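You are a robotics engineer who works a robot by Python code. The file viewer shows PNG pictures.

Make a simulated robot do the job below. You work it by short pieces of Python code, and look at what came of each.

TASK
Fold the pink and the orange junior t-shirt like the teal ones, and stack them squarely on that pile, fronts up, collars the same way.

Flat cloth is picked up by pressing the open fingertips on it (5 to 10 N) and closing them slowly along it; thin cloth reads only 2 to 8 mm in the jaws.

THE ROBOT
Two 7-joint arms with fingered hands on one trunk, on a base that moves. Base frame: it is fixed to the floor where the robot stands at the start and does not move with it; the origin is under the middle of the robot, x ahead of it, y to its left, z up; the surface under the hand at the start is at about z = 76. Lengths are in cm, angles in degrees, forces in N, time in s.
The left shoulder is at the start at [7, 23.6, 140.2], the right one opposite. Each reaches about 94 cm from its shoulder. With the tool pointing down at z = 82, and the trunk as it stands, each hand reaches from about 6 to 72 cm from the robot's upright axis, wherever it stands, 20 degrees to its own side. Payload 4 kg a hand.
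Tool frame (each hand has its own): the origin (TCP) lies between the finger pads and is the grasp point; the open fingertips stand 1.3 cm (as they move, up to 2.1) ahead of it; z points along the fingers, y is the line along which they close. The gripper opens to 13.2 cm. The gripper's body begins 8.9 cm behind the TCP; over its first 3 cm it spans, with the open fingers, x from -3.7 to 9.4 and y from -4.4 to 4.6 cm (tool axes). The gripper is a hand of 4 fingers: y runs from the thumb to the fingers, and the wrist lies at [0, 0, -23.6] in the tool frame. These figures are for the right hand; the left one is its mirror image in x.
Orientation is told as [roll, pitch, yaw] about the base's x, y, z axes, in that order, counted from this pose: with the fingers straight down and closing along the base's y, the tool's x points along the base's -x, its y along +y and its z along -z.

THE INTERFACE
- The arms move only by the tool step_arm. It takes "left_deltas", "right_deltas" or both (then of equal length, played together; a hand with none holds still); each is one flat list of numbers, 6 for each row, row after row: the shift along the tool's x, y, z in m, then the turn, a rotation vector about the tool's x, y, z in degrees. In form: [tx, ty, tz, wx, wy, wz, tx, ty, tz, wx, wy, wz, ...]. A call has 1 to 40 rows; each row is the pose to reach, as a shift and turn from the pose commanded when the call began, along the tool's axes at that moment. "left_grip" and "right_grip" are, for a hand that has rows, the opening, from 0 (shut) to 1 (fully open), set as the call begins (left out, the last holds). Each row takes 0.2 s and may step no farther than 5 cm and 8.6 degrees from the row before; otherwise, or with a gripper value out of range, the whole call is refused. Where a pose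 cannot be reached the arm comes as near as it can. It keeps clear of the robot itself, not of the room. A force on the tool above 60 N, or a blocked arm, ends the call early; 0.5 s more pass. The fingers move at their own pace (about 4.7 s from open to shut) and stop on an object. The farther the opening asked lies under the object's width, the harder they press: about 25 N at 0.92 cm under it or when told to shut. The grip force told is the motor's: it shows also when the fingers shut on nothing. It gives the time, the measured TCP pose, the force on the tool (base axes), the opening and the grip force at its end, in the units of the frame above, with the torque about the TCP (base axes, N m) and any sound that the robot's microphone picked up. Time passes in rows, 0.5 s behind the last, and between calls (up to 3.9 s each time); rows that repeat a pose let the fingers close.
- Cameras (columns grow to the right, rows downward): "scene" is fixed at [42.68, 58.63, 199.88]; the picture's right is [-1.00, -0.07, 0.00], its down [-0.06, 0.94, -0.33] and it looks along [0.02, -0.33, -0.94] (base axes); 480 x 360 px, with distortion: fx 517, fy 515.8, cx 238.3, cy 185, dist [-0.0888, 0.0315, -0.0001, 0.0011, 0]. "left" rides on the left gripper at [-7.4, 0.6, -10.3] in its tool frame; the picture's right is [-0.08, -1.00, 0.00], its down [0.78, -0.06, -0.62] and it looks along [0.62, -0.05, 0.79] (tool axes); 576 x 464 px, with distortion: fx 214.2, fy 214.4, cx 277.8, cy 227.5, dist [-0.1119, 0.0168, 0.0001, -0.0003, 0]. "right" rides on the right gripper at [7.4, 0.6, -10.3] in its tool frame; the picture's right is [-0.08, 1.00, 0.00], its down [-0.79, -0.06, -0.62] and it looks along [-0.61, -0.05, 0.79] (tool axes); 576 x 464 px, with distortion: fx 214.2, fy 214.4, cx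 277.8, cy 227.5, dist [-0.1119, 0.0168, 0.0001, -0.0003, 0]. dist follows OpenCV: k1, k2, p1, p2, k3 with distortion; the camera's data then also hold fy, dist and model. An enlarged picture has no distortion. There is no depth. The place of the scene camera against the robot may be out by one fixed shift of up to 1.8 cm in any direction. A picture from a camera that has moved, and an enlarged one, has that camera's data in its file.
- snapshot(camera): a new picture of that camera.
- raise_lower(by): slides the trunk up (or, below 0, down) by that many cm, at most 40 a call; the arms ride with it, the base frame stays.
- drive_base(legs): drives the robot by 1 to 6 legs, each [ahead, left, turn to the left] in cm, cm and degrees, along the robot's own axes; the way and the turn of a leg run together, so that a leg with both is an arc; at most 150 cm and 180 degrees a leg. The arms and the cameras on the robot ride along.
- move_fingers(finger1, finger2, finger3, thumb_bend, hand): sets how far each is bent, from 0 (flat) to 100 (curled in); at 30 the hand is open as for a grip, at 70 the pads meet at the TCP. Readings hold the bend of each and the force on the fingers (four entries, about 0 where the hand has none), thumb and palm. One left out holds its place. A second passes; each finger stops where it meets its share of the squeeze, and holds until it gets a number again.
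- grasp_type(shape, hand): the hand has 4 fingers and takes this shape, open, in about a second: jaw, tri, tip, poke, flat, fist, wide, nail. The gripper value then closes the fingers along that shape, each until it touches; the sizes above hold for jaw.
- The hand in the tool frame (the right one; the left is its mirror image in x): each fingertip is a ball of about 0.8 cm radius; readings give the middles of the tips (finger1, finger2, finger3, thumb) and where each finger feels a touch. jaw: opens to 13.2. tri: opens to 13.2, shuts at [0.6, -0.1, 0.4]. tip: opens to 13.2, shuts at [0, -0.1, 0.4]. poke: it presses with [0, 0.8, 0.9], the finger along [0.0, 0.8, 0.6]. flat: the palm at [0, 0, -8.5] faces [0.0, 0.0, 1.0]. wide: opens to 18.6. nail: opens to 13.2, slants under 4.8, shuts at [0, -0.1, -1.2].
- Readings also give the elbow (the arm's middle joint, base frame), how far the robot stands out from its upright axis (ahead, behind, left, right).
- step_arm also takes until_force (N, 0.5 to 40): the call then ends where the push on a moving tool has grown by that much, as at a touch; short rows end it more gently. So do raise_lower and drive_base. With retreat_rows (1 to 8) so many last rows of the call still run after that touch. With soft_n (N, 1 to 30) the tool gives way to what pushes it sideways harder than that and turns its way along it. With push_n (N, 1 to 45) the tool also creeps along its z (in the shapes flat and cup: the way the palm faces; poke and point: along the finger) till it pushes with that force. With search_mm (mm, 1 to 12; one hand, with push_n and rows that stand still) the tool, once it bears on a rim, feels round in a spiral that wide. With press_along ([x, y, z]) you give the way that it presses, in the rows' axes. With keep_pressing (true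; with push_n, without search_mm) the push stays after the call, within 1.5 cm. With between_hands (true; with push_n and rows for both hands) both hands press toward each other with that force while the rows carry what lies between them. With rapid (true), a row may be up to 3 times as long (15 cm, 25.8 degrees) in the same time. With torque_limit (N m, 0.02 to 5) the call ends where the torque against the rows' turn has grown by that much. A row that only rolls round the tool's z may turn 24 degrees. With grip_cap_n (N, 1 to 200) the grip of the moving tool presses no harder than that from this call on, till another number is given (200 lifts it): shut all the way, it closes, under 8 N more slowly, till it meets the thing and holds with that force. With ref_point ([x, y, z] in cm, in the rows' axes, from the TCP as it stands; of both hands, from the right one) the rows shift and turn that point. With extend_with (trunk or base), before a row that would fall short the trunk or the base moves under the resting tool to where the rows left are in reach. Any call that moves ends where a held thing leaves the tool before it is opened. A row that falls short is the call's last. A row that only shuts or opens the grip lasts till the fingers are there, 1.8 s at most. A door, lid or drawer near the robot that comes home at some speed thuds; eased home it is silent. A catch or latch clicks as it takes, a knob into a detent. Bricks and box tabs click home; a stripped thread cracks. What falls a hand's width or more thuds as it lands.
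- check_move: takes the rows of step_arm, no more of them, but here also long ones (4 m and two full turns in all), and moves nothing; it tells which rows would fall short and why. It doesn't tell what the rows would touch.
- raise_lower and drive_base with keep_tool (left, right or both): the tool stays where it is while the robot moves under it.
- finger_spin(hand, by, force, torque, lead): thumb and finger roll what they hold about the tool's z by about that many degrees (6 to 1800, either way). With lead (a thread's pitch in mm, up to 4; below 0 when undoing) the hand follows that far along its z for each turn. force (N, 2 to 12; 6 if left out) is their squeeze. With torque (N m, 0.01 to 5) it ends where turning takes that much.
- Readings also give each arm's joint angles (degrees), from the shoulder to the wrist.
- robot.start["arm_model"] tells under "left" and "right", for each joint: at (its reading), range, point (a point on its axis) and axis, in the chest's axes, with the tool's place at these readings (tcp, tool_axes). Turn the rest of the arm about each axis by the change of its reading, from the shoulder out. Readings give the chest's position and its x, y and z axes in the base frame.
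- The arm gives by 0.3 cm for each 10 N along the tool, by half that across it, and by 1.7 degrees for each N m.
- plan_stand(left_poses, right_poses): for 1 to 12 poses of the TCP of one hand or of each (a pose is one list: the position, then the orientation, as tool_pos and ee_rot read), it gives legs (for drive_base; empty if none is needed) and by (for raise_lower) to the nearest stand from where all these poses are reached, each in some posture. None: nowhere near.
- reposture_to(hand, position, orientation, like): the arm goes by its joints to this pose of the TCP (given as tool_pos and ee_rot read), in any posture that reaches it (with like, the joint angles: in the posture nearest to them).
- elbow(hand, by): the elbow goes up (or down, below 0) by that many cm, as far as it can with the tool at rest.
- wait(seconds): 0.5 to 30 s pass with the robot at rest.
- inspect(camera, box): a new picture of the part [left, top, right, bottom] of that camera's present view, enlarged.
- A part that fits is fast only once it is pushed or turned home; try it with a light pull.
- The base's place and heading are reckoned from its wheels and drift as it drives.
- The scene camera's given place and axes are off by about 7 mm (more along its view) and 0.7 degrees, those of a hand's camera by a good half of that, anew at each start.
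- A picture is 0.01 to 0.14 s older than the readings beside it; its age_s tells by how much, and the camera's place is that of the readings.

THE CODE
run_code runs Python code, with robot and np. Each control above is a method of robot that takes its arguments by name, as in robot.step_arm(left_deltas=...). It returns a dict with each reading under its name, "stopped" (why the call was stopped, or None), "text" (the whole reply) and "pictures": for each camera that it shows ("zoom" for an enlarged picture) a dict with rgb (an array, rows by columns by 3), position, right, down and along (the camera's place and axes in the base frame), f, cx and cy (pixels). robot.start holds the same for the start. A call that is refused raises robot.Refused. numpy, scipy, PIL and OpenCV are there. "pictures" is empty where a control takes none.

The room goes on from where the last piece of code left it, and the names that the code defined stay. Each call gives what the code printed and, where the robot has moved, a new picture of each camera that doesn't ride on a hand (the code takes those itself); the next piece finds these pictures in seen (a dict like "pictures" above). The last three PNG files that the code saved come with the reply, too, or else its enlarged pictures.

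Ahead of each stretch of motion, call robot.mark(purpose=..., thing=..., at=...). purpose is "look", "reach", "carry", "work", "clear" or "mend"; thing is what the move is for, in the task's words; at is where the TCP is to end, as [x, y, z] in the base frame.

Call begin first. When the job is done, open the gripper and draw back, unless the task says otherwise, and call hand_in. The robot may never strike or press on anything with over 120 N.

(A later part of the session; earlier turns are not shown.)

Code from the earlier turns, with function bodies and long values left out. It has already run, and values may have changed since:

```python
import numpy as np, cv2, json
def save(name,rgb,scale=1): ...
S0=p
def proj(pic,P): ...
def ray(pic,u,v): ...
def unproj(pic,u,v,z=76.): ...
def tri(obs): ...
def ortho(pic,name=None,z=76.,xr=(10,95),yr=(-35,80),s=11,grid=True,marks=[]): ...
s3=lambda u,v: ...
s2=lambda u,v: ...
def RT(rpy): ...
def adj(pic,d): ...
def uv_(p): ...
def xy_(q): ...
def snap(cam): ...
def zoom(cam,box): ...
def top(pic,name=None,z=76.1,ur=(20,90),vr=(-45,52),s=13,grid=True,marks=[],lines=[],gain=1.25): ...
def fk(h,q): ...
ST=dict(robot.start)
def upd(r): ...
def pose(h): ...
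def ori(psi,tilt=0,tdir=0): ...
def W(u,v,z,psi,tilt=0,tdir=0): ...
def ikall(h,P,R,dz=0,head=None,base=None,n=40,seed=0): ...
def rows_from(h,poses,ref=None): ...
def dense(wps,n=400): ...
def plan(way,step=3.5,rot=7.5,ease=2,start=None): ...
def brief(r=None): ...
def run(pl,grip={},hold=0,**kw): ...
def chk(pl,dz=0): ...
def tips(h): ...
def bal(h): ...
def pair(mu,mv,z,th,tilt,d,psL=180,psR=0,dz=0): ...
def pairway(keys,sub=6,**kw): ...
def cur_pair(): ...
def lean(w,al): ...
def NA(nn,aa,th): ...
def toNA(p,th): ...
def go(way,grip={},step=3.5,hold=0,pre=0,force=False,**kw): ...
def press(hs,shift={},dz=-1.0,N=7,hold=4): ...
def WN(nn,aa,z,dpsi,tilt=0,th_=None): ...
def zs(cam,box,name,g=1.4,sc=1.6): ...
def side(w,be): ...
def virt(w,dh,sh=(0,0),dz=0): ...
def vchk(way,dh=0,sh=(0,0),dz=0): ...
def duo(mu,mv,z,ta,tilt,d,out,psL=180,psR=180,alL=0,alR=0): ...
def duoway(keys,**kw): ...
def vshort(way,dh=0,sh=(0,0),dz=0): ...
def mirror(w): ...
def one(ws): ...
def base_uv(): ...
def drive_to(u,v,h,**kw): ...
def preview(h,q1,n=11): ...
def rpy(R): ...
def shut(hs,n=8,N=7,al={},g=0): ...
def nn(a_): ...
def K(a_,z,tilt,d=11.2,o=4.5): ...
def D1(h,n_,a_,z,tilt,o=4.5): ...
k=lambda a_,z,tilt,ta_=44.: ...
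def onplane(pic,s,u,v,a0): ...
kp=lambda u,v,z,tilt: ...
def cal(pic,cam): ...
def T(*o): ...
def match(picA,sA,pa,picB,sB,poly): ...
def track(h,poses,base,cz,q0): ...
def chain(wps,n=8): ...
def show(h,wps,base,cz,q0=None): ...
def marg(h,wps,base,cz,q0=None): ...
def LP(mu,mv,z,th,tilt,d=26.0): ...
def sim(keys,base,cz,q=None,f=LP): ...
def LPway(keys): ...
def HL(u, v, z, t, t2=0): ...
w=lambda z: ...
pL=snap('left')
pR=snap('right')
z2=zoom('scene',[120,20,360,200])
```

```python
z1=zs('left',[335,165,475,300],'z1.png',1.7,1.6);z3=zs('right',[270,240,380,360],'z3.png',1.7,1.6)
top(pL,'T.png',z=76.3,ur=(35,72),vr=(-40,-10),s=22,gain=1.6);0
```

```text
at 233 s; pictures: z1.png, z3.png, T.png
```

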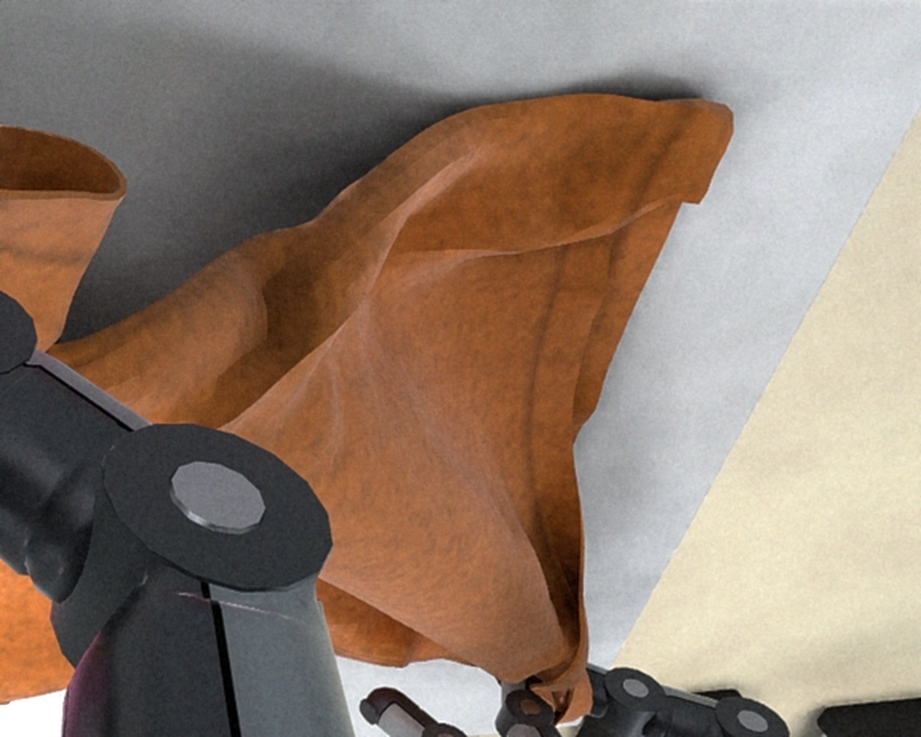

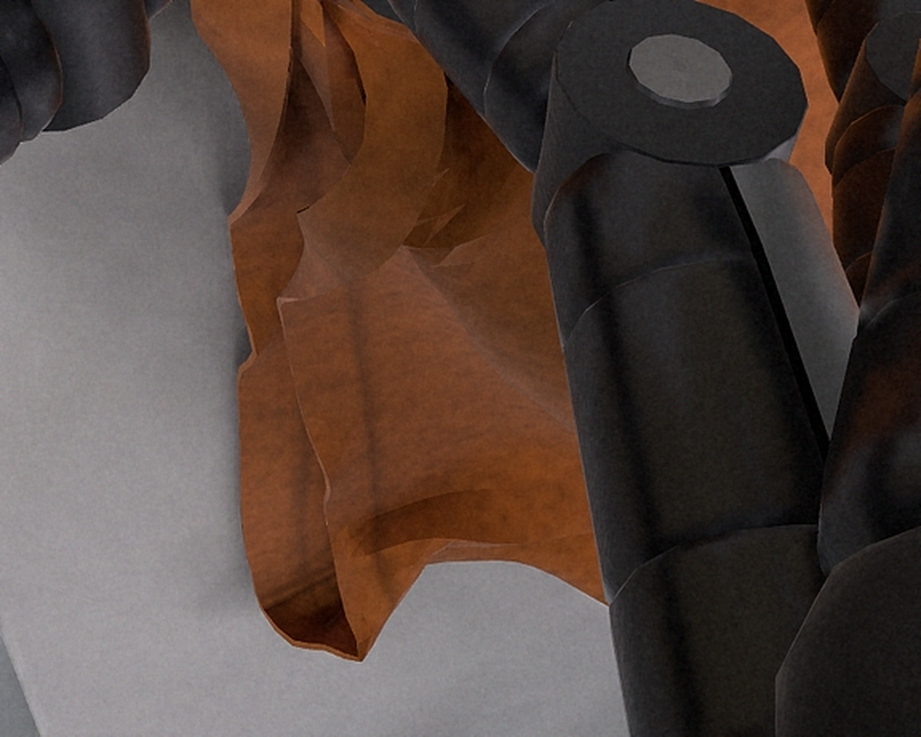

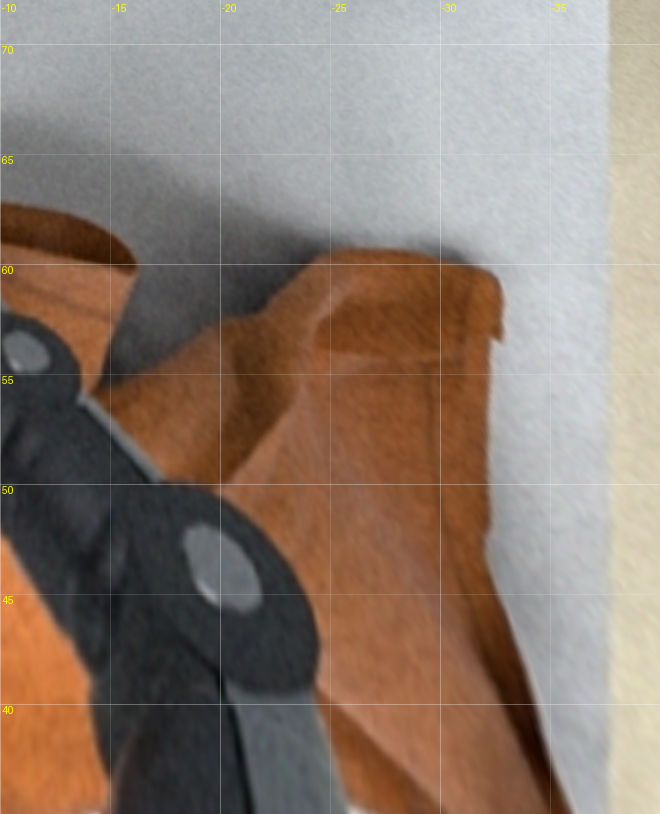

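```python
robot.mark(purpose='mend',thing='orange t-shirt',at=list(xy_([74.5,-12,80])))
r=go(dict(left=[W(72,-11,87,70,5,0),W(74.7,-12.5,80.5,64,10,0)]),step=2.5)
print(np.linalg.norm(pose('left')[0]-pose('right')[0]))
pS=snap('scene');pL=snap('left');pR=snap('right')
z2=zoom('scene',[110,20,350,210]);top(z2,'T.png',z=76.3,ur=(22,80),vr=(-42,16),s=15,gain=1.5);save('L.png',np.clip(pL['rgb']*1.4,0,255).astype(np.uint8),1.8);z3=zs('right',[250,220,400,370],'z3.png',1.7,1.6)
```

```text
left uvz [ 74.8  -12.53  80.45] psi 64 z-axis [ 0.17 -0.   -0.98] F [-1.0, -1.1, -0.4] w 0.0 gf 24.7 ff [0.0, 0.0, 0.0, 0.0, 0.1, 0.0] 
    q [79.7, 12.8, -127.0, 48.3, -48.6, 7.2, -137.3] elb [ 52.   5. 127.]
right uvz [ 35.48 -33.62  78.98] psi 90 z-axis [-0.    0.26 -0.97] F [0.4, 0.7, 0.3] w 0.0 gf 25.6 ff [0.0, 0.0, 0.0, 0.0, 0.1, 0.1] 
    q [78.4, 35.4, -124.1, 101.4, -41.7, -5.3, 37.5] elb [ 20. -58. 127.]
t 235.2 stopped None base [4.79, -3.81, -8.5] chest z 134.9
44.64318313023837
at 235 s; pictures: scene, T.png, L.png, z3.png
```

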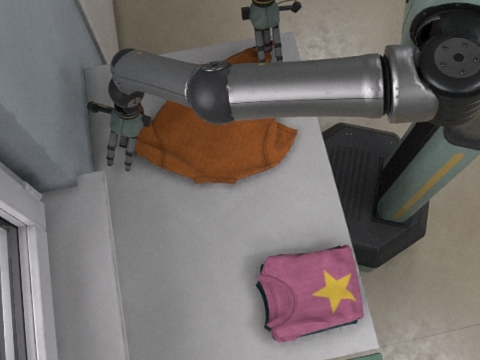

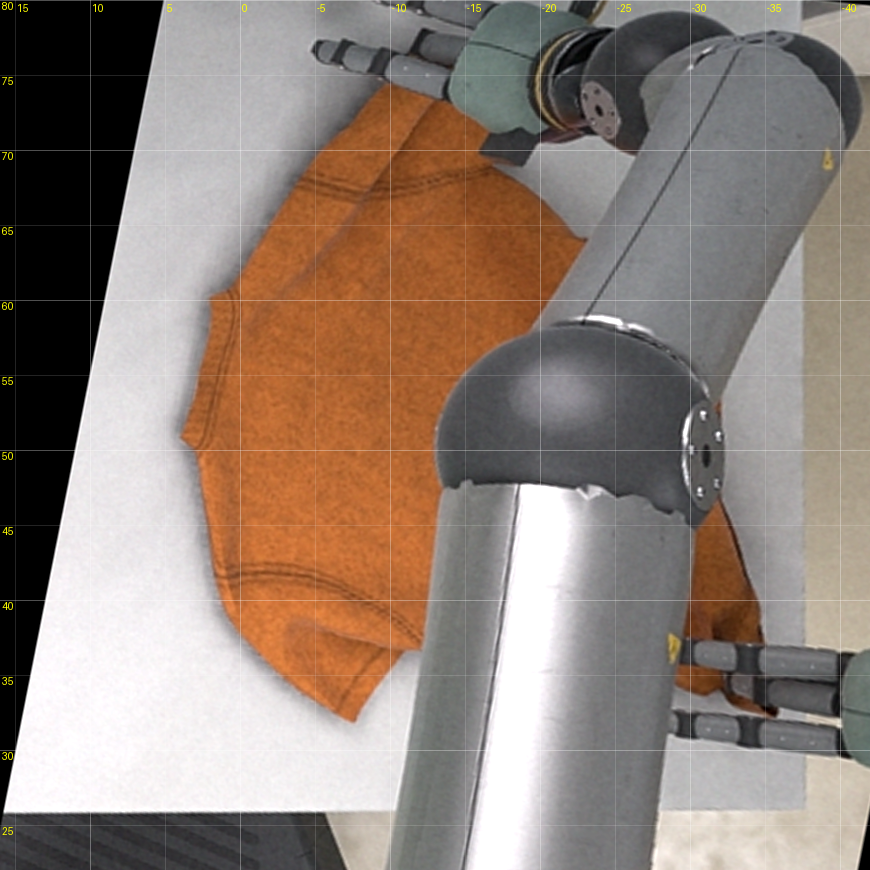

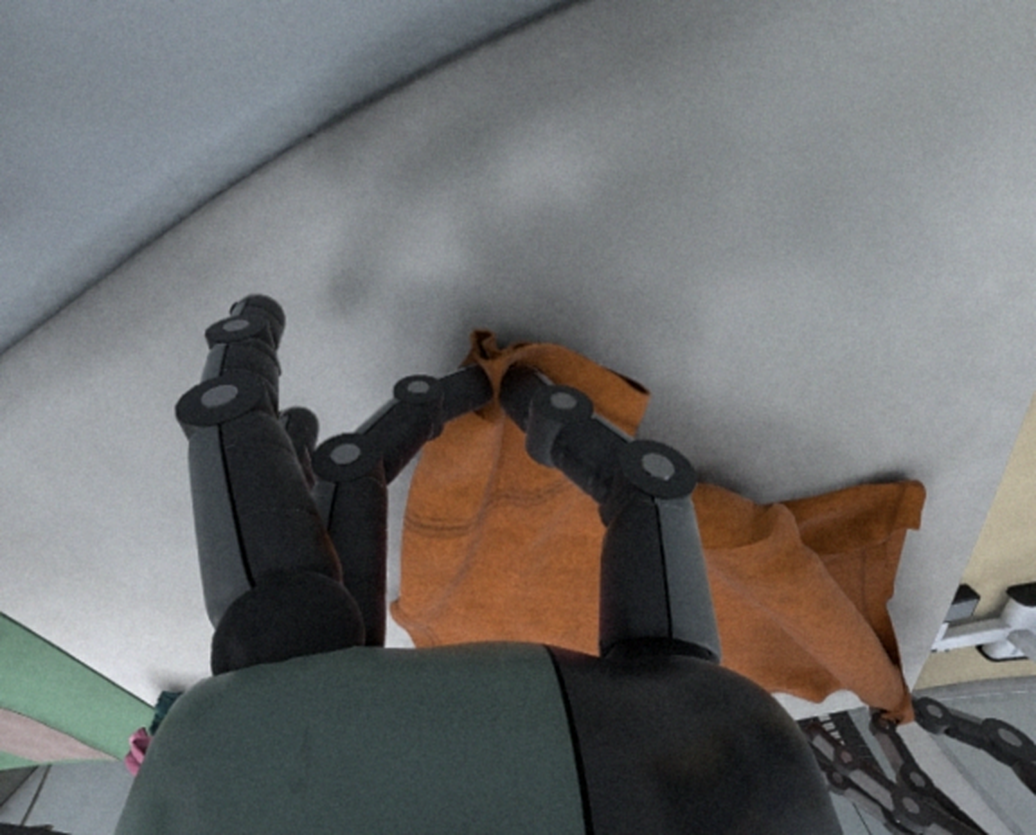

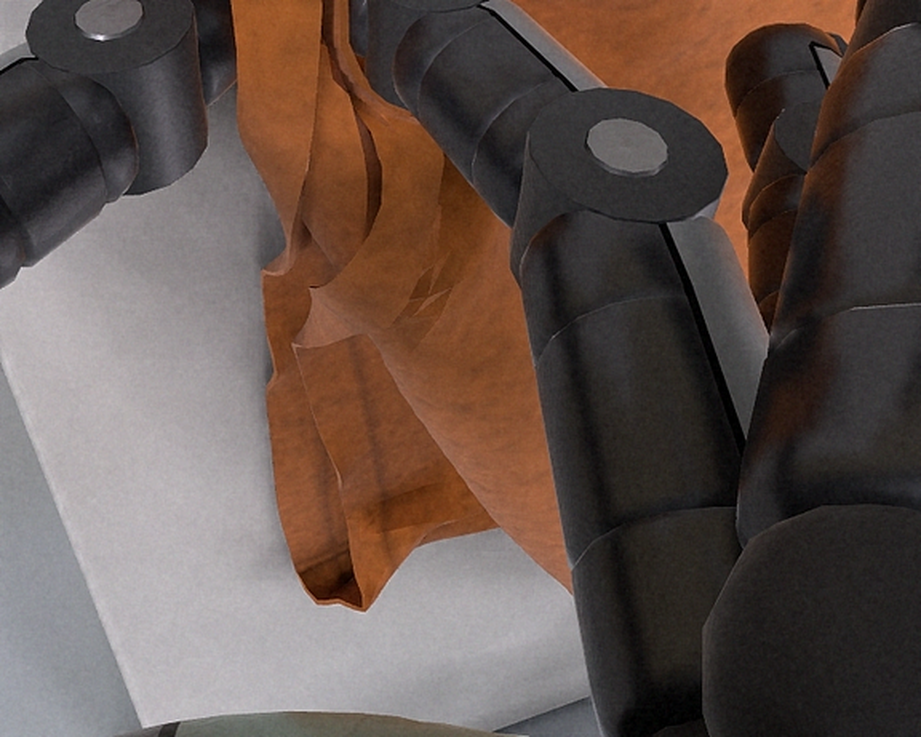

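```python
z1=zs('left',[410,245,530,341],'z1.png',2.0,1.6);z3=zs('right',[280,275,340,330],'z3.png',2.0,1.6)
top(pL,'T.png',z=76.3,ur=(35,72),vr=(-40,-10),s=22,gain=1.6);print(uv_(pL['position']),uv_(pR['position']))
```

```text
[ 79.86 -15.54  92.04] [ 27.89 -35.97  89.16]
at 235 s; pictures: z1.png, z3.png, T.png
```

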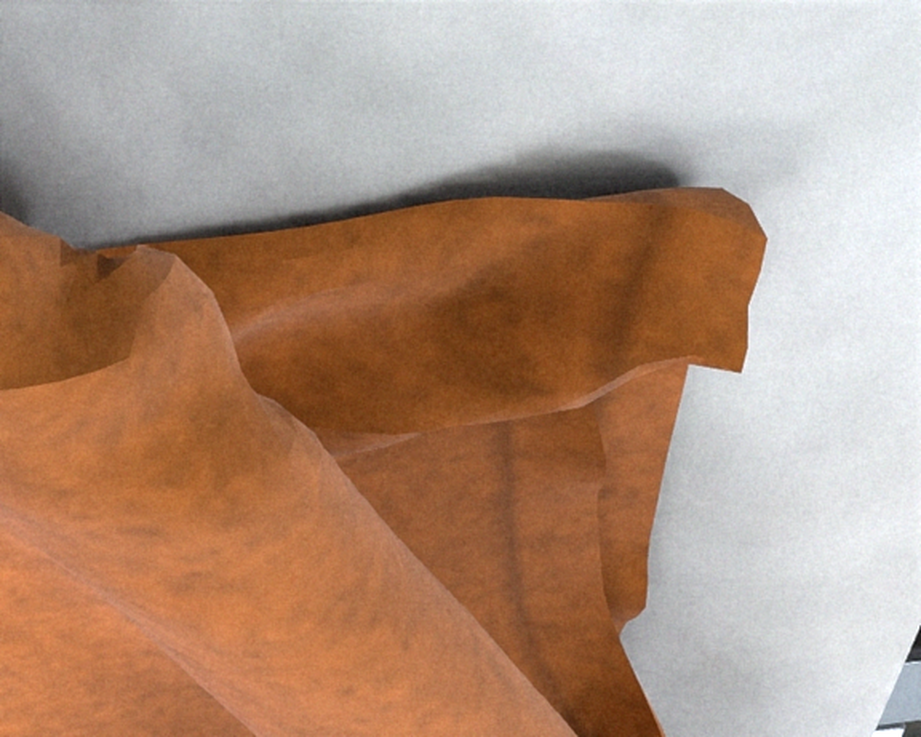

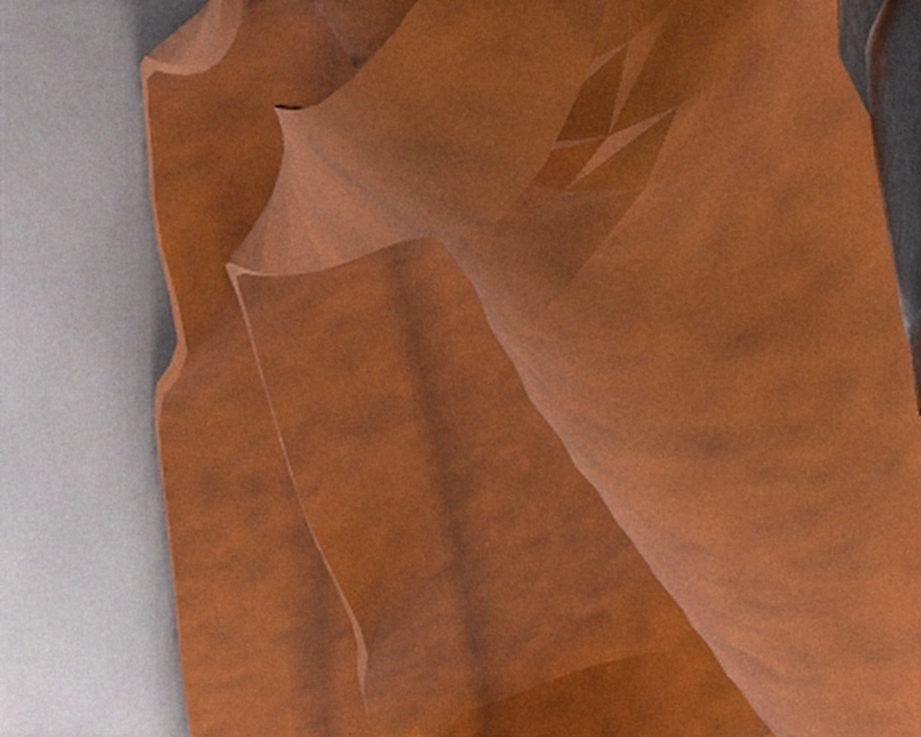

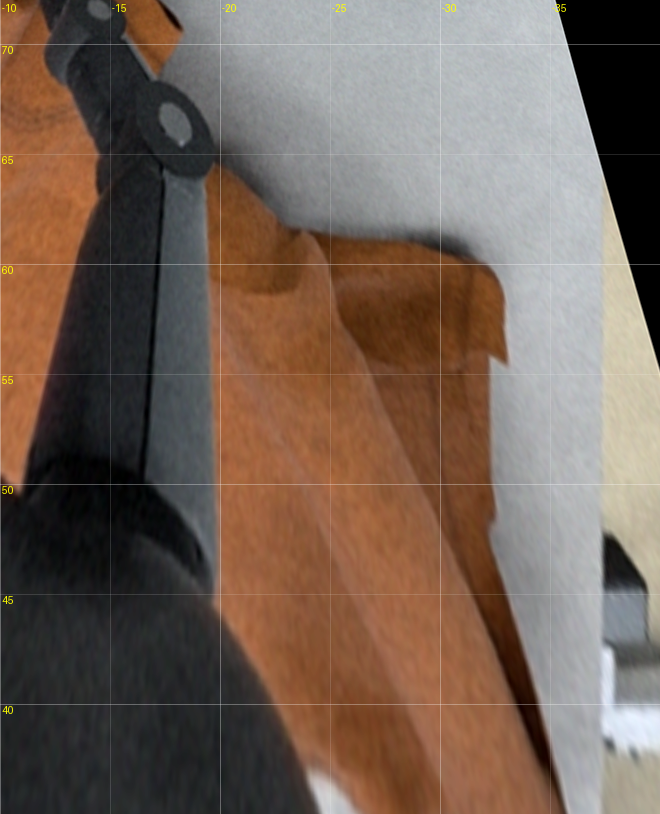

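```python
z3=zs('right',[285,315,335,355],'z3.png',2.2,1.6);print(z3['rgb'].shape,z1['rgb'].shape)
```

```text
(461, 576, 3) (461, 576, 3)
at 235 s; pictures: z3.png
```

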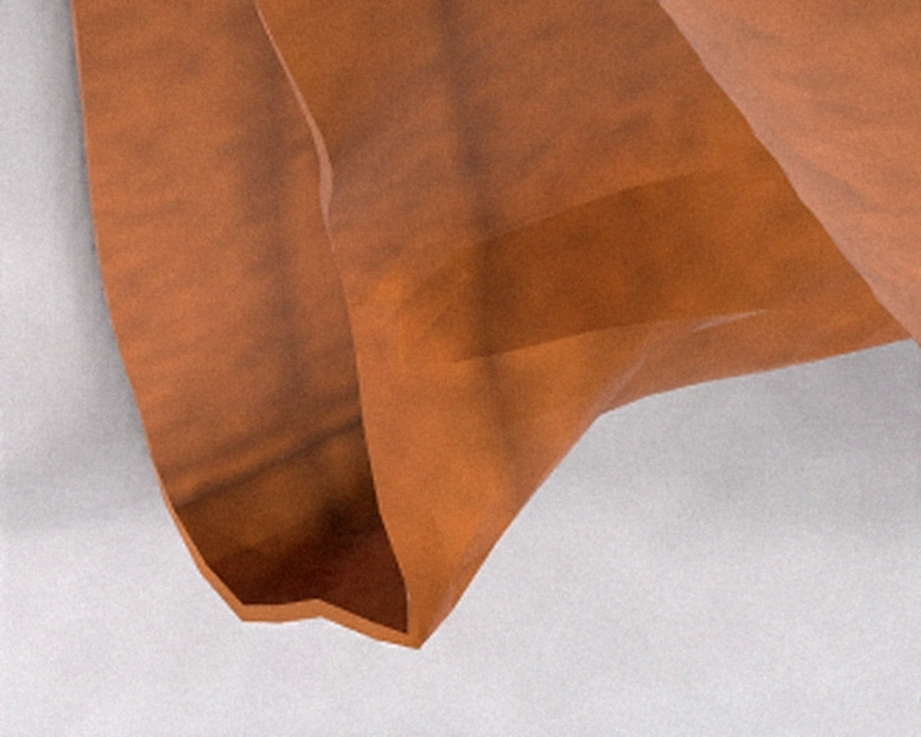

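```python
for nm,a,b in[('apex',(742,372),(417,645)),('kink',(749,305),(317,612)),('outer',(766,238),(243,617)),('p4',(750,203),(200,560)),('p5',(722,188),(175,508))]:
    print(nm,T((z1,1.6,*a),(z3,1.6,*b)))
print('seam on table',[uv_(unproj(z3,175/1.6,508/1.6,z)) for z in(76,76.5,77,77.5)],[uv_(unproj(z3,358/1.6,420/1.6,z)) for z in(76,77)])
print('front hem',[uv_(unproj(z3,x/1.6,y/1.6,76)) for x,y in[(75,10),(105,290)]],'back hem',[uv_(unproj(z3,x/1.6,y/1.6,76.5)) for x,y in[(258,5),(330,200)]])
```

```text
apex (array([ 58.44, -31.09,  78.37]), array([0.2, 0.2]))
kink (array([ 58.99, -31.68,  77.71]), array([0.21, 0.21]))
outer (array([ 59.81, -32.17,  77.26]), array([0.21, 0.21]))
p4 (array([ 59.96, -32.39,  76.71]), array([0.18, 0.18]))
p5 (array([ 59.87, -32.45,  76.27]), array([0.2, 0.2]))
seam on table [array([ 60.88, -32.52,  76.  ]), array([ 59.62, -32.65,  76.5 ]), array([ 58.37, -32.78,  77.  ]), array([ 57.12, -32.91,  77.5 ])] [array([ 60.29, -30.81,  76.  ]), array([ 57.82, -31.2 ,  77.  ])]
front hem [array([ 52.21, -33.05,  76.  ]), array([ 56.54, -32.99,  76.  ])] back hem [array([ 51.93, -31.81,  76.5 ]), array([ 55.11, -31.26,  76.5 ])]
at 235 s; pictures: none, as the robot has not moved
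```

```python
for nm,way in dict(pinch=dict(right=[W(48,-34,88,45),W(59.2,-30,84,0),W(59.2,-30,76.8,0)]),
  stretch=dict(right=[W(48,-34,88,45),W(59.2,-30,80,0),W(65,-36,82,-9,12,0),W(60,-34,85,-9,20,0),W(52,-32,79,-9,30,0)],left=[pose('left'),pose('left'),W(73,-9,86,64,12,0),W(63,-5,94,70,20,0),W(48,-3,80,80,30,0)]),
  near=dict(left=[W(45,-4,90,90),W(33,-3,78,120),W(33,-3,78,180),W(45,-3,92,180,-10),W(62,-5,80,180,-25)],right=[W(40,-34,88,120),W(35,-32,78,180),W(35,-32,78,180),W(41,-33,84,180,-10),W(47,-34,80,180,-25)])).items():
    print(nm,vshort(way))
    for h in way: show(h,[pose(h)]+way[h],base_uv(),135)
```

```text
pinch OK
  right [  74.   36. -118.  100.  -46.   -6.   35.] err 0.0 elb [ 19. -58. 126.]
  right [  82.   19. -108.   85.  -70.   -6.   88.] err 0.0 elb [ 28. -51. 130.]
  right [  75.   -7. -108.   37.  -69.    4.  113.] err 0.0 elb [ 34. -36. 125.]
  right [  67.  -19. -139.   17.  -53.   29.  122.] err 0.0 elb [ 32. -29. 121.]
stretch OK
  right [  74.   36. -118.  100.  -46.   -6.   35.] err 0.0 elb [ 19. -58. 126.]
  right [  82.   19. -108.   85.  -70.   -6.   88.] err 0.0 elb [ 28. -51. 130.]
  right [  70.  -13. -111.   21.  -66.    7.  106.] err 0.0 elb [ 33. -32. 122.]
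  right [  72.   -3. -105.   30.  -56.   -0.  112.] err 0.0 elb [ 32. -38. 123.]
  right [  73.   17. -100.   73.  -52.  -21.  126.] err 0.0 elb [ 27. -49. 124.]
  right [  64.   28. -109.   92.  -29.  -39.  121.] err 0.0 elb [ 21. -53. 120.]
  left [  77.   12. -121.   44.  -51.    5. -143.] err 0.0 elb [ 52.   5. 126.]
  left [  77.   13. -121.   43.  -52.    5. -143.] err 0.0 elb [ 52.   5. 126.]
  left [  77.   13. -121.   43.  -52.    5. -143.] err 0.0 elb [ 52.   5. 126.]
  left [  84.   26. -118.   68.  -56.   -5. -137.] err 0.0 elb [ 54.  12. 131.]
  left [  93.   40. -116.  109.  -67.  -25. -110.] err 0.0 elb [ 54.  21. 135.]
  left [  67.   29. -122.  114.  -71.  -63.  -75.] err 0.0 elb [ 51.  15. 121.]
near OK
  left [  77.   12. -121.   44.  -51.    5. -143.] err 0.0 elb [ 52.   5. 126.]
  left [  83.   41. -111.  123.  -71.  -18.  -77.] err 0.0 elb [ 53.  21. 131.]
  left [  63.   32. -118.  119.  -61.  -40.  -44.] err 0.0 elb [ 51.  18. 120.]
  left [  57.   35. -110.  119.  -67.  -42.   13.] err 0.0 elb [ 49.  20. 118.]
  left [  84.   45. -107.  119.  -72.   -4.    6.] err 0.0 elb [ 53.  24. 131.]
  left [  73.   12. -127.   33.  -69.   42.  -42.] err 0.0 elb [ 51.   5. 123.]
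  right [  74.   36. -118.  100.  -46.   -6.   35.] err 0.0 elb [ 19. -58. 126.]
  right [  88.   26. -118.  105.  -62.   -8.   24.] err 0.0 elb [ 25. -54. 133.]
  right [  77.   23. -124.  102.  -53.  -19.  -38.] err 0.0 elb [ 25. -53. 126.]
  right [  73.   26. -118.  101.  -57.  -21.  -40.] err 0.0 elb [ 24. -53. 124.]
  right [  81.   17. -115.   87.  -69.   -0.  -43.] err 0.0 elb [ 28. -50. 128.]
  right [  73.  -16. -147.   27.  -69.   50.  -63.] err 2.7 elb [ 33. -32. 123.]
at 235 s; pictures: scene
```

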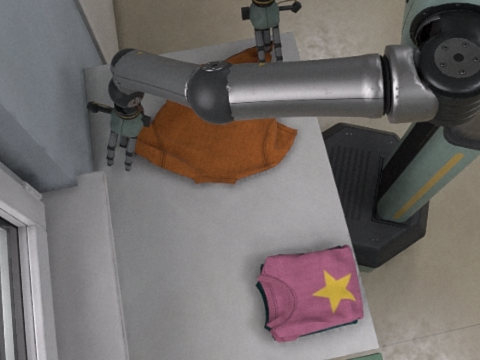

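```python
robot.mark(purpose='reach',thing='orange t-shirt',at=list(xy_([59.2,-30.3,84])))
r=go(dict(right=[HL(35.3,-37,79.3,-24),HL(37,-39.5,84,-18),W(48,-36,91,45),W(59.2,-30.3,91,0)]),grip=dict(right=.2),pre=3,step=3.5)
if r is not None:
    r=upd(robot.raise_lower(by=-7,keep_tool='left'));brief()
pS=snap('scene');pL=snap('left');pR=snap('right')
z2=zoom('scene',[110,20,350,210]);top(z2,'T.png',z=76.3,ur=(22,80),vr=(-42,16),s=15,gain=1.5);save('R.png',np.clip(pR['rgb']*1.5,0,255).astype(np.uint8),1.8)
top(pR,'T2.png',z=76.3,ur=(28,70),vr=(-42,-16),s=22,gain=1.7,marks=[t[:2] for t in tips('right')]);print(tips('right'))
```

```text
left uvz [ 74.83 -12.48  80.45] psi 64 z-axis [ 0.17 -0.   -0.98] F [0.0, -0.6, -0.5] w 0.0 gf 24.8 ff [0.1, 0.1, 0.0, 0.0, 0.0, 0.0] 
    q [80.0, 13.1, -126.9, 49.0, -48.6, 6.9, -137.1] elb [ 52.   5. 127.]
right uvz [ 59.29 -30.39  91.07] psi -0 z-axis [ 0.    0.01 -1.  ] F [-0.1, -0.2, -0.1] w 2.68 gf 0.1 ff [0.0, 0.0, 0.1, 0.0, 0.0, 0.0] 
    q [84.1, 0.5, -105.7, 54.1, -73.3, 4.3, 121.8] elb [ 33. -41. 130.]
t 240.9 stopped None base [4.79, -3.81, -8.5] chest z 134.75
left uvz [ 74.79 -12.43  80.53] psi 64 z-axis [ 0.17 -0.   -0.98] F [-0.1, -0.4, -0.5] w 0.0 gf 25.0 ff [0.1, 0.0, 0.1, 0.0, 0.0, 0.0] 
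    q [88.8, 17.7, -125.4, 60.6, -53.8, 6.0, -134.1] elb [ 54.   8. 125.]
right uvz [ 59.25 -30.38  84.11] psi -0 z-axis [ 0.    0.01 -1.  ] F [-0.3, 0.0, 0.2] w 2.68 gf 0.1 ff [0.0, 0.1, 0.0, 0.0, 0.0, 0.0] 
    q [84.5, 0.4, -106.7, 54.4, -72.6, 5.1, 122.4] elb [ 33. -41. 124.]
t 242.8 stopped None base [4.79, -3.81, -8.5] chest z 127.86
[array([ 69.54, -28.11,  85.39]), array([ 61.42, -30.39,  83.62]), array([ 69.41, -32.76,  85.33]), array([ 56.93, -30.36,  83.68])]
at 243 s; pictures: scene, T.png, R.png, T2.png
```

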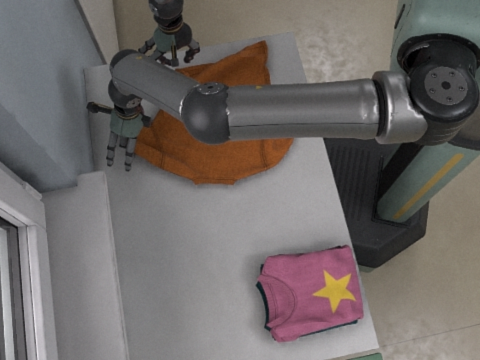

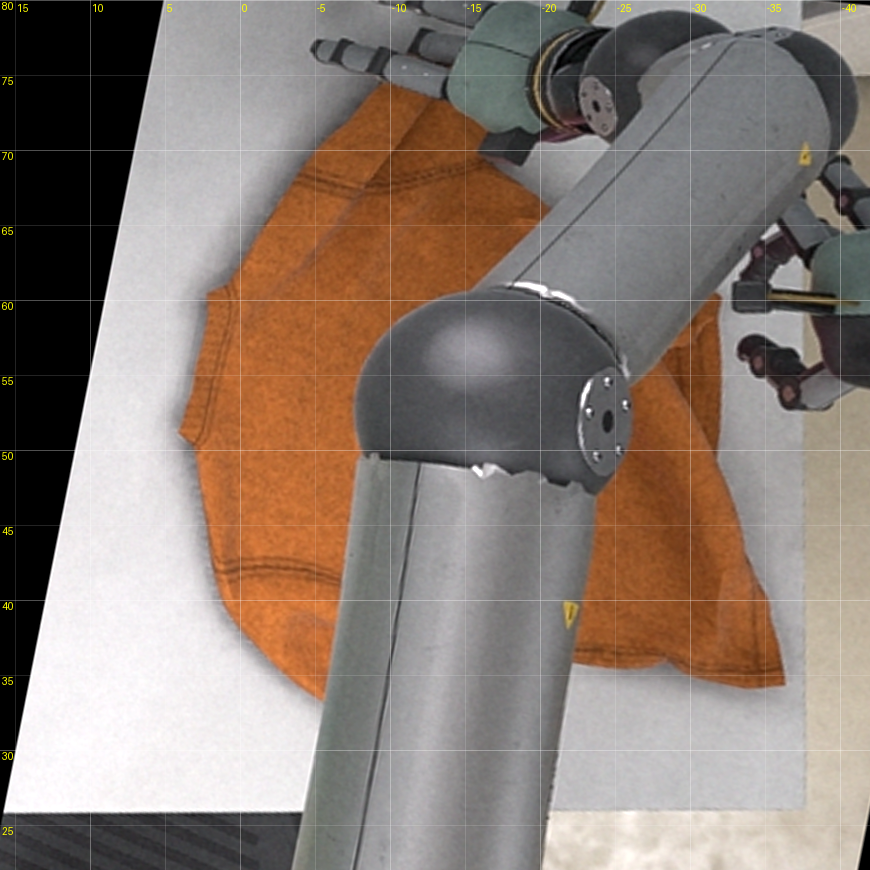

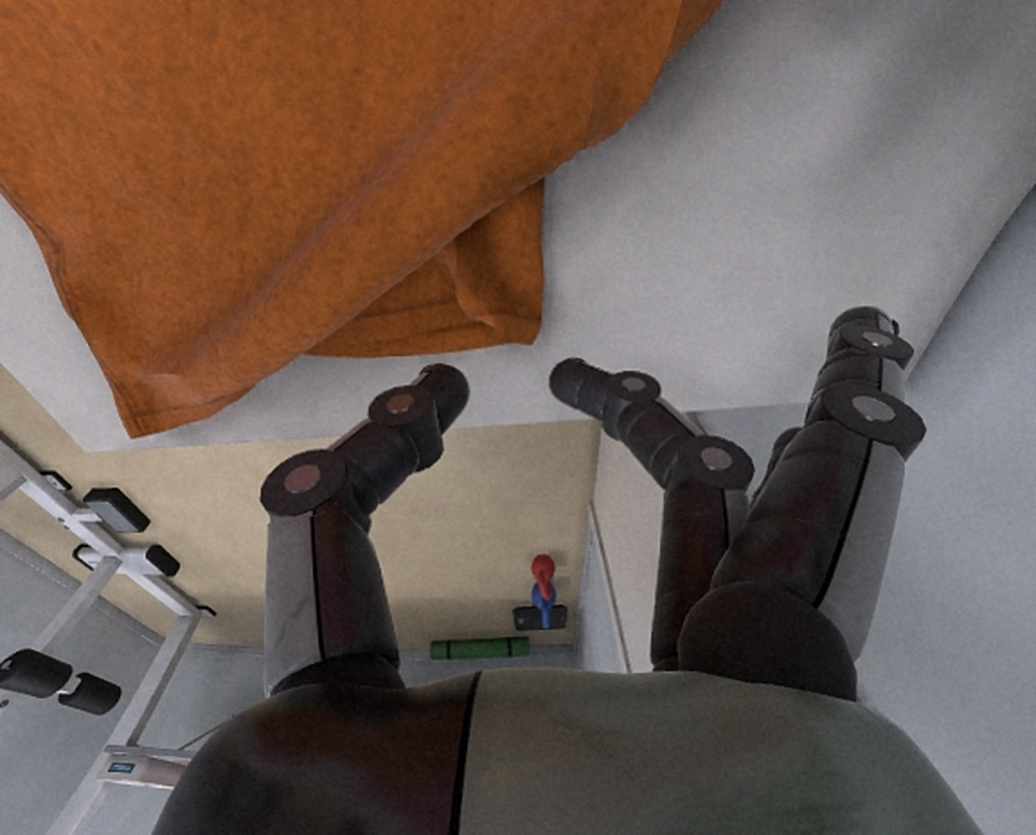

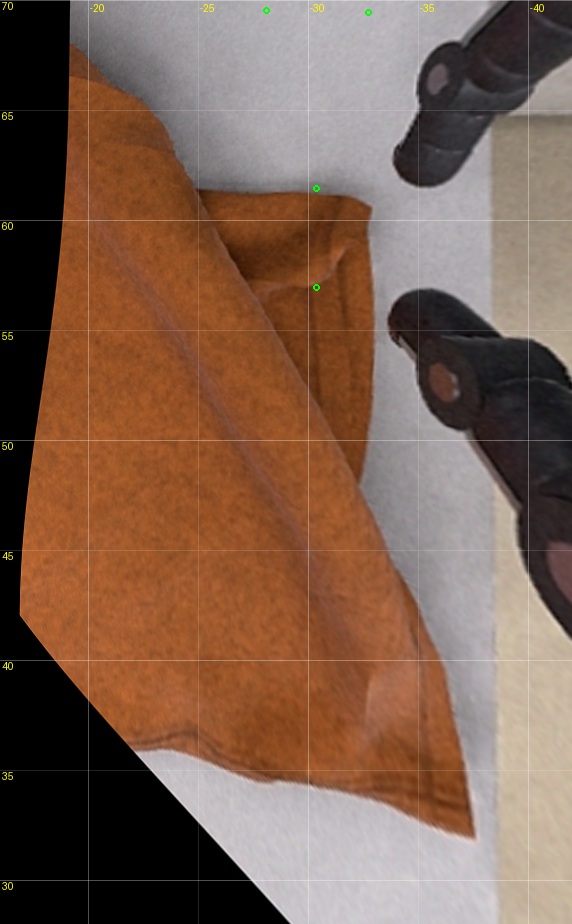

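```python
robot.mark(purpose='reach',thing='orange t-shirt',at=list(xy_([58.9,-29.9,77.4])))
r=go(dict(right=[lean(W(58.9,-29.9,79.3,0),.5)]),step=2.5)
r=press(['right'],dz=-1.7,N=6,hold=4);print(tips('right'))
z1=zs('right',[215,140,355,252],'z1.png',2.0,1.6)
```

```text
left uvz [ 74.83 -12.41  80.46] psi 64 z-axis [ 0.17 -0.   -0.98] F [0.0, -0.4, -0.5] w 0.0 gf 25.0 ff [0.0, 0.0, 0.0, 0.0, 0.1, 0.0] 
    q [88.7, 17.7, -125.4, 60.5, -53.8, 6.0, -134.1] elb [ 54.   8. 125.]
right uvz [ 58.83 -30.05  79.28] psi 0 z-axis [-0.01 -0.   -1.  ] F [-0.2, 0.2, 0.0] w 2.68 gf 0.1 ff [0.1, 0.1, 0.1, 0.1, 0.0, 0.1] 
    q [79.7, -2.8, -109.3, 47.5, -69.6, 4.7, 119.2] elb [ 34. -39. 121.]
t 244.6 stopped None base [4.79, -3.81, -8.5] chest z 127.86
right z 77.36 F [0.0, 0.5, 5.9] centre of press [-1.1  0.4]
[array([ 69.2 , -27.64,  78.46]), array([ 61.  , -30.04,  76.77]), array([ 69.1 , -32.29,  78.44]), array([ 56.58, -30.02,  76.97])]
at 246 s; pictures: scene, z1.png
```

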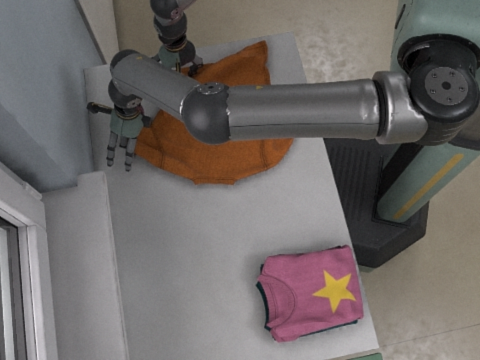

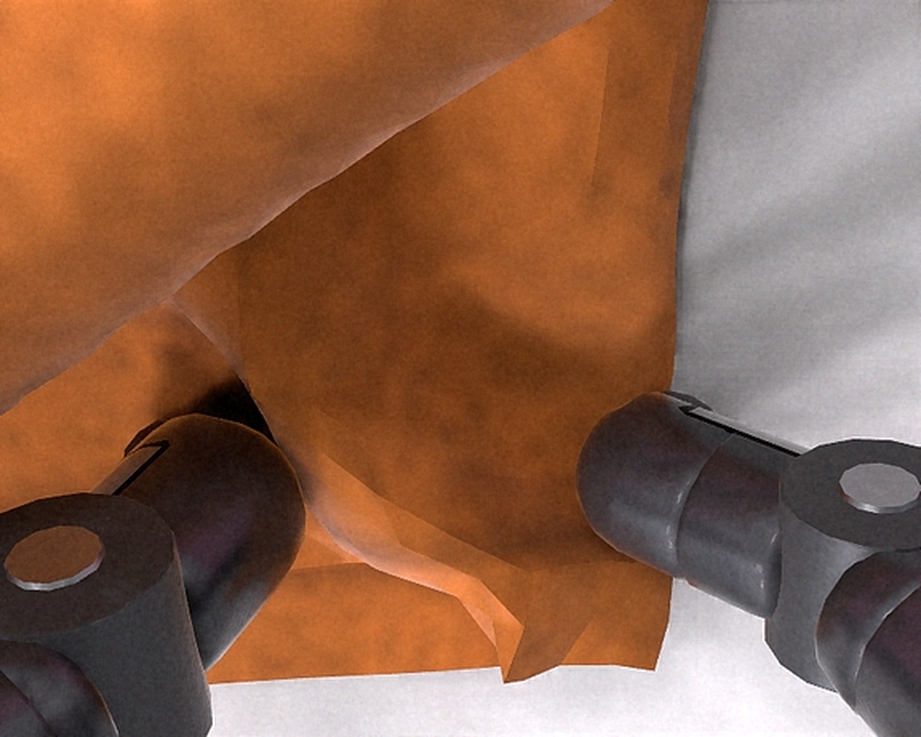

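```python
r=shut(['right'],n=8,N=6)
z1=zs('right',[215,140,355,252],'z1.png',2.0,1.6)
```

```text
left uvz [ 74.79 -12.38  80.51] psi 64 z-axis [ 0.17 -0.   -0.98] F [-0.1, -0.5, -0.5] w 0.0 gf 24.7 ff [0.1, 0.0, 0.1, 0.1, 0.0, 0.0] 
    q [88.7, 17.6, -125.4, 60.4, -53.8, 6.0, -134.2] elb [ 54.   8. 125.]
right uvz [ 58.89 -30.06  77.31] psi 0 z-axis [-0.01 -0.   -1.  ] F [-1.0, -0.2, 7.2] w 0.03 gf 25.6 ff [0.1, 0.0, 0.0, 0.0, 0.0, 0.1] 
    q [77.5, -4.6, -110.4, 43.0, -68.0, 5.1, 117.1] elb [ 34. -38. 119.]
t 249.7 stopped None base [4.79, -3.81, -8.5] chest z 127.89
{'right': [26.0, 71.0, 26.0, 69.0]}
at 250 s; pictures: scene, z1.png
```

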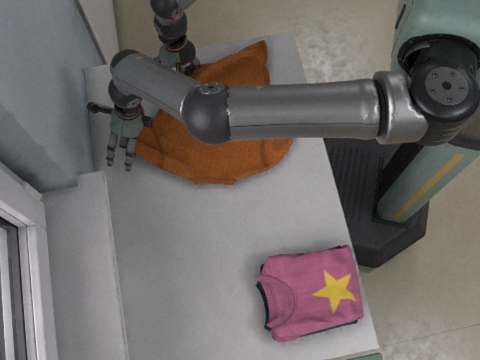

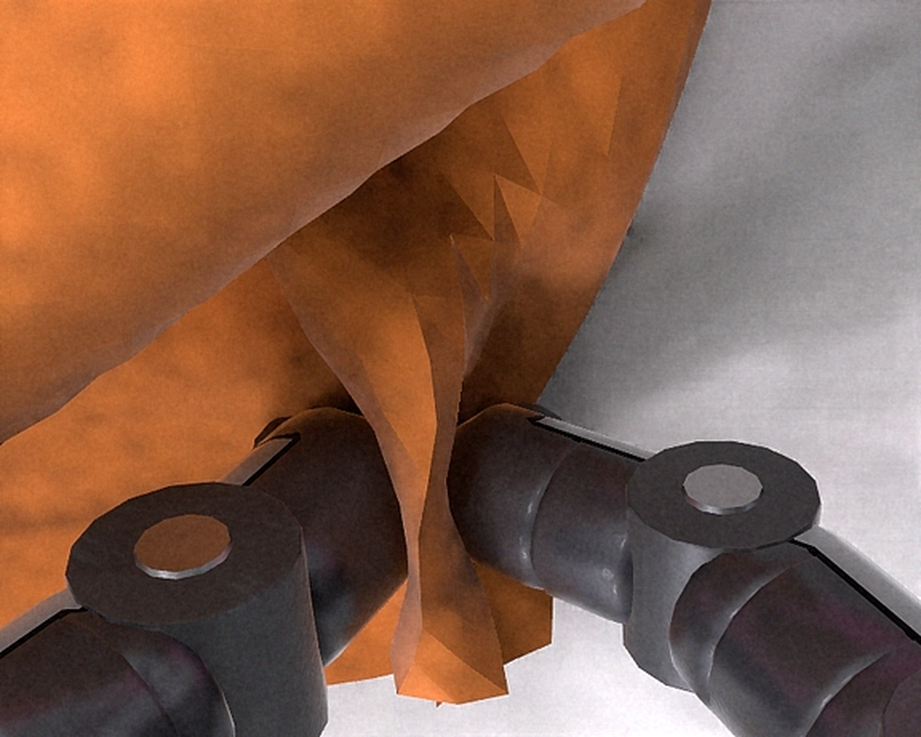

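```python
robot.mark(purpose='work',thing='orange t-shirt',at=list(xy_([65,-37.5,81])))
r=go(dict(left=[W(75,-10.5,82,74,15,0),W(75.3,-8.5,83,82,20,0)],right=[W(62,-34,80.5,-2,6,0),W(65,-37.5,81,-4,12,0)]),step=1.6)
print(np.linalg.norm(pose('left')[0]-pose('right')[0]))
def look(ur=(22,80),vr=(-45,16),g=1.5):
    global pS,pL,pR,z2
    pS=snap('scene');pL=snap('left');pR=snap('right')
    z2=zoom('scene',[105,15,355,215]);top(z2,'T.png',z=76.3,ur=ur,vr=vr,s=15,gain=g)
    save('L.png',np.clip(pL['rgb']*1.5,0,255).astype(np.uint8),1.7);save('R.png',np.clip(pR['rgb']*1.5,0,255).astype(np.uint8),1.7)
look()
```

```text
left uvz [75.26 -8.57 83.01] psi 82 z-axis [ 0.34  0.   -0.94] F [0.0, -1.7, -1.2] w 0.0 gf 25.2 ff [0.0, 0.0, 0.0, 0.0, 0.1, 0.1] 
    q [91.3, 28.2, -121.8, 77.7, -54.5, -12.1, -113.5] elb [ 54.  14. 127.]
right uvz [ 64.9  -37.62  80.74] psi -4 z-axis [ 0.21 -0.   -0.98] F [-0.2, 0.5, 0.1] w 0.03 gf 24.8 ff [0.0, 0.0, 0.0, 0.0, 0.1, 0.1] 
    q [80.0, 5.8, -106.2, 48.5, -59.2, -1.0, 115.7] elb [ 32. -44. 121.]
t 251.9 stopped None base [4.79, -3.81, -8.5] chest z 127.88
30.92411033481804
at 252 s; pictures: scene, T.png, L.png, R.png
```

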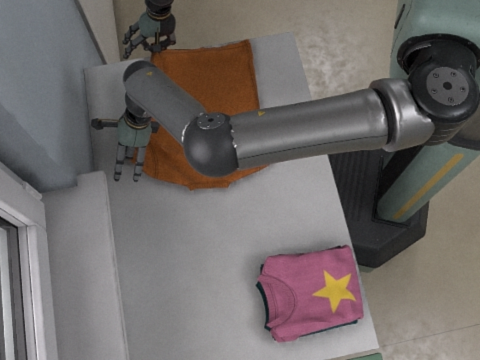

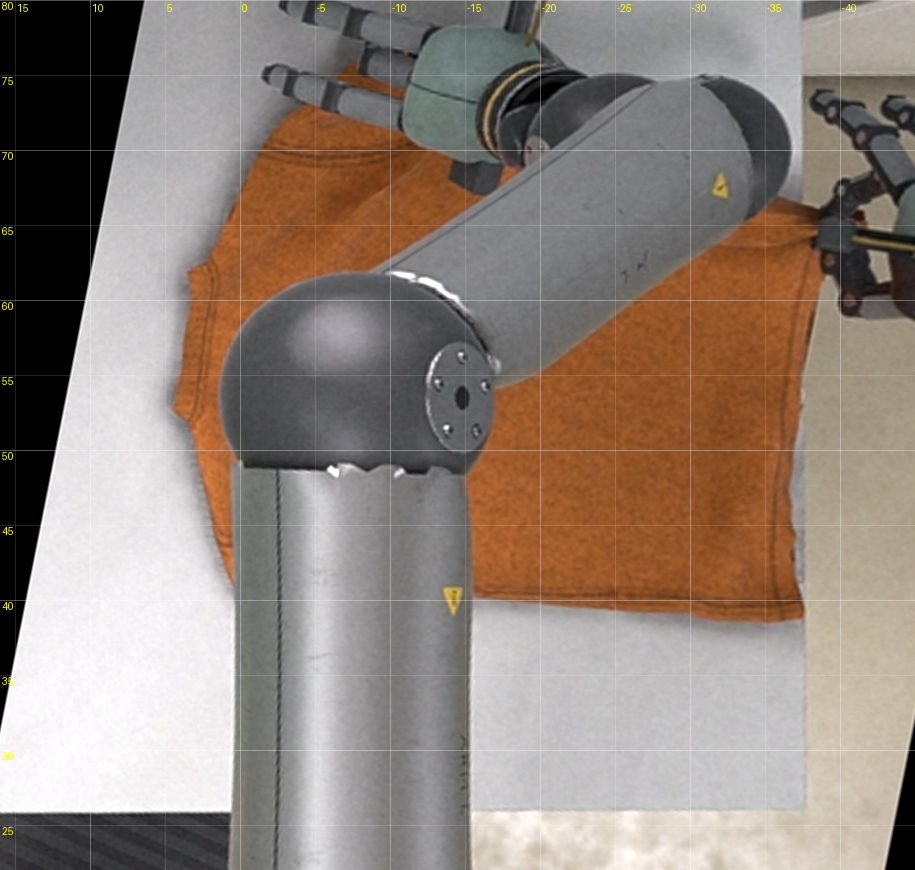

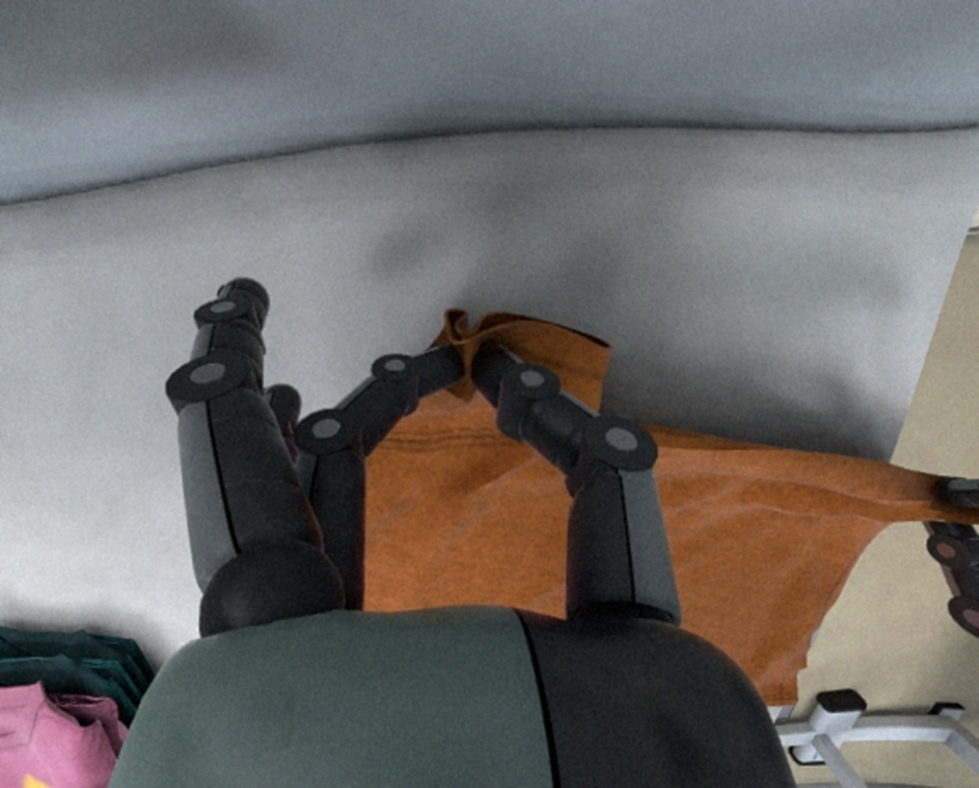

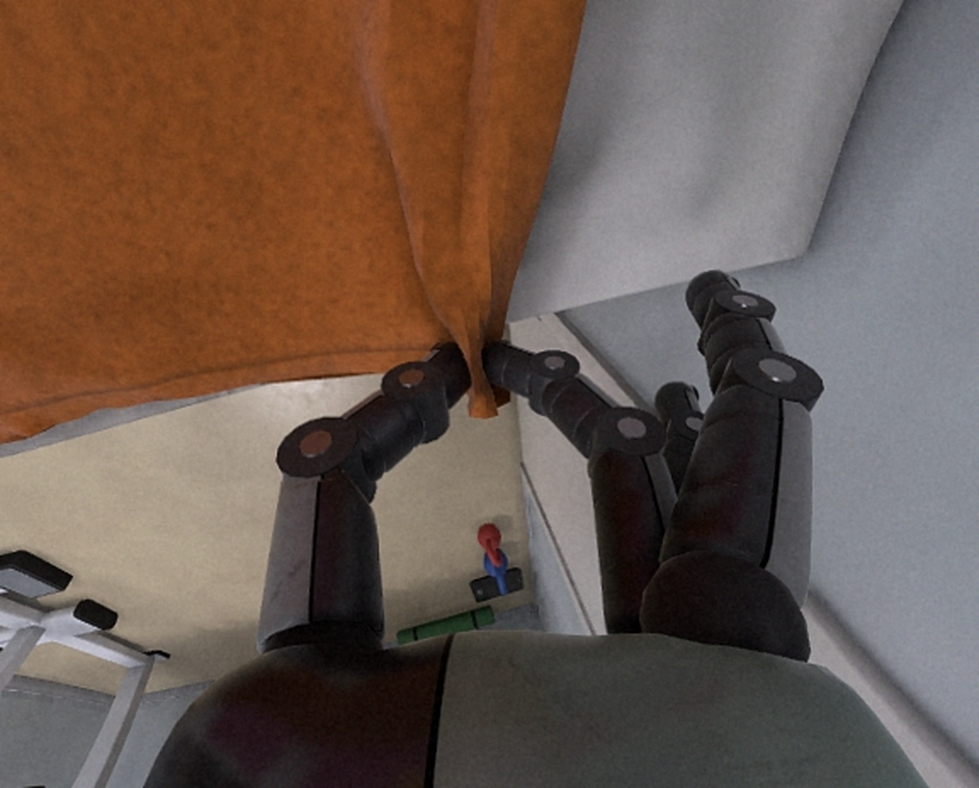

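```python
top(S0,'T0.png',z=76.1,ur=(22,86),vr=(-42,22),s=14,gain=1.3)
top([z2,pL],'T1.png',z=76.2,ur=(30,72),vr=(-42,8),s=18,gain=1.6);0
```

```text
at 252 s; pictures: T0.png, T1.png
```

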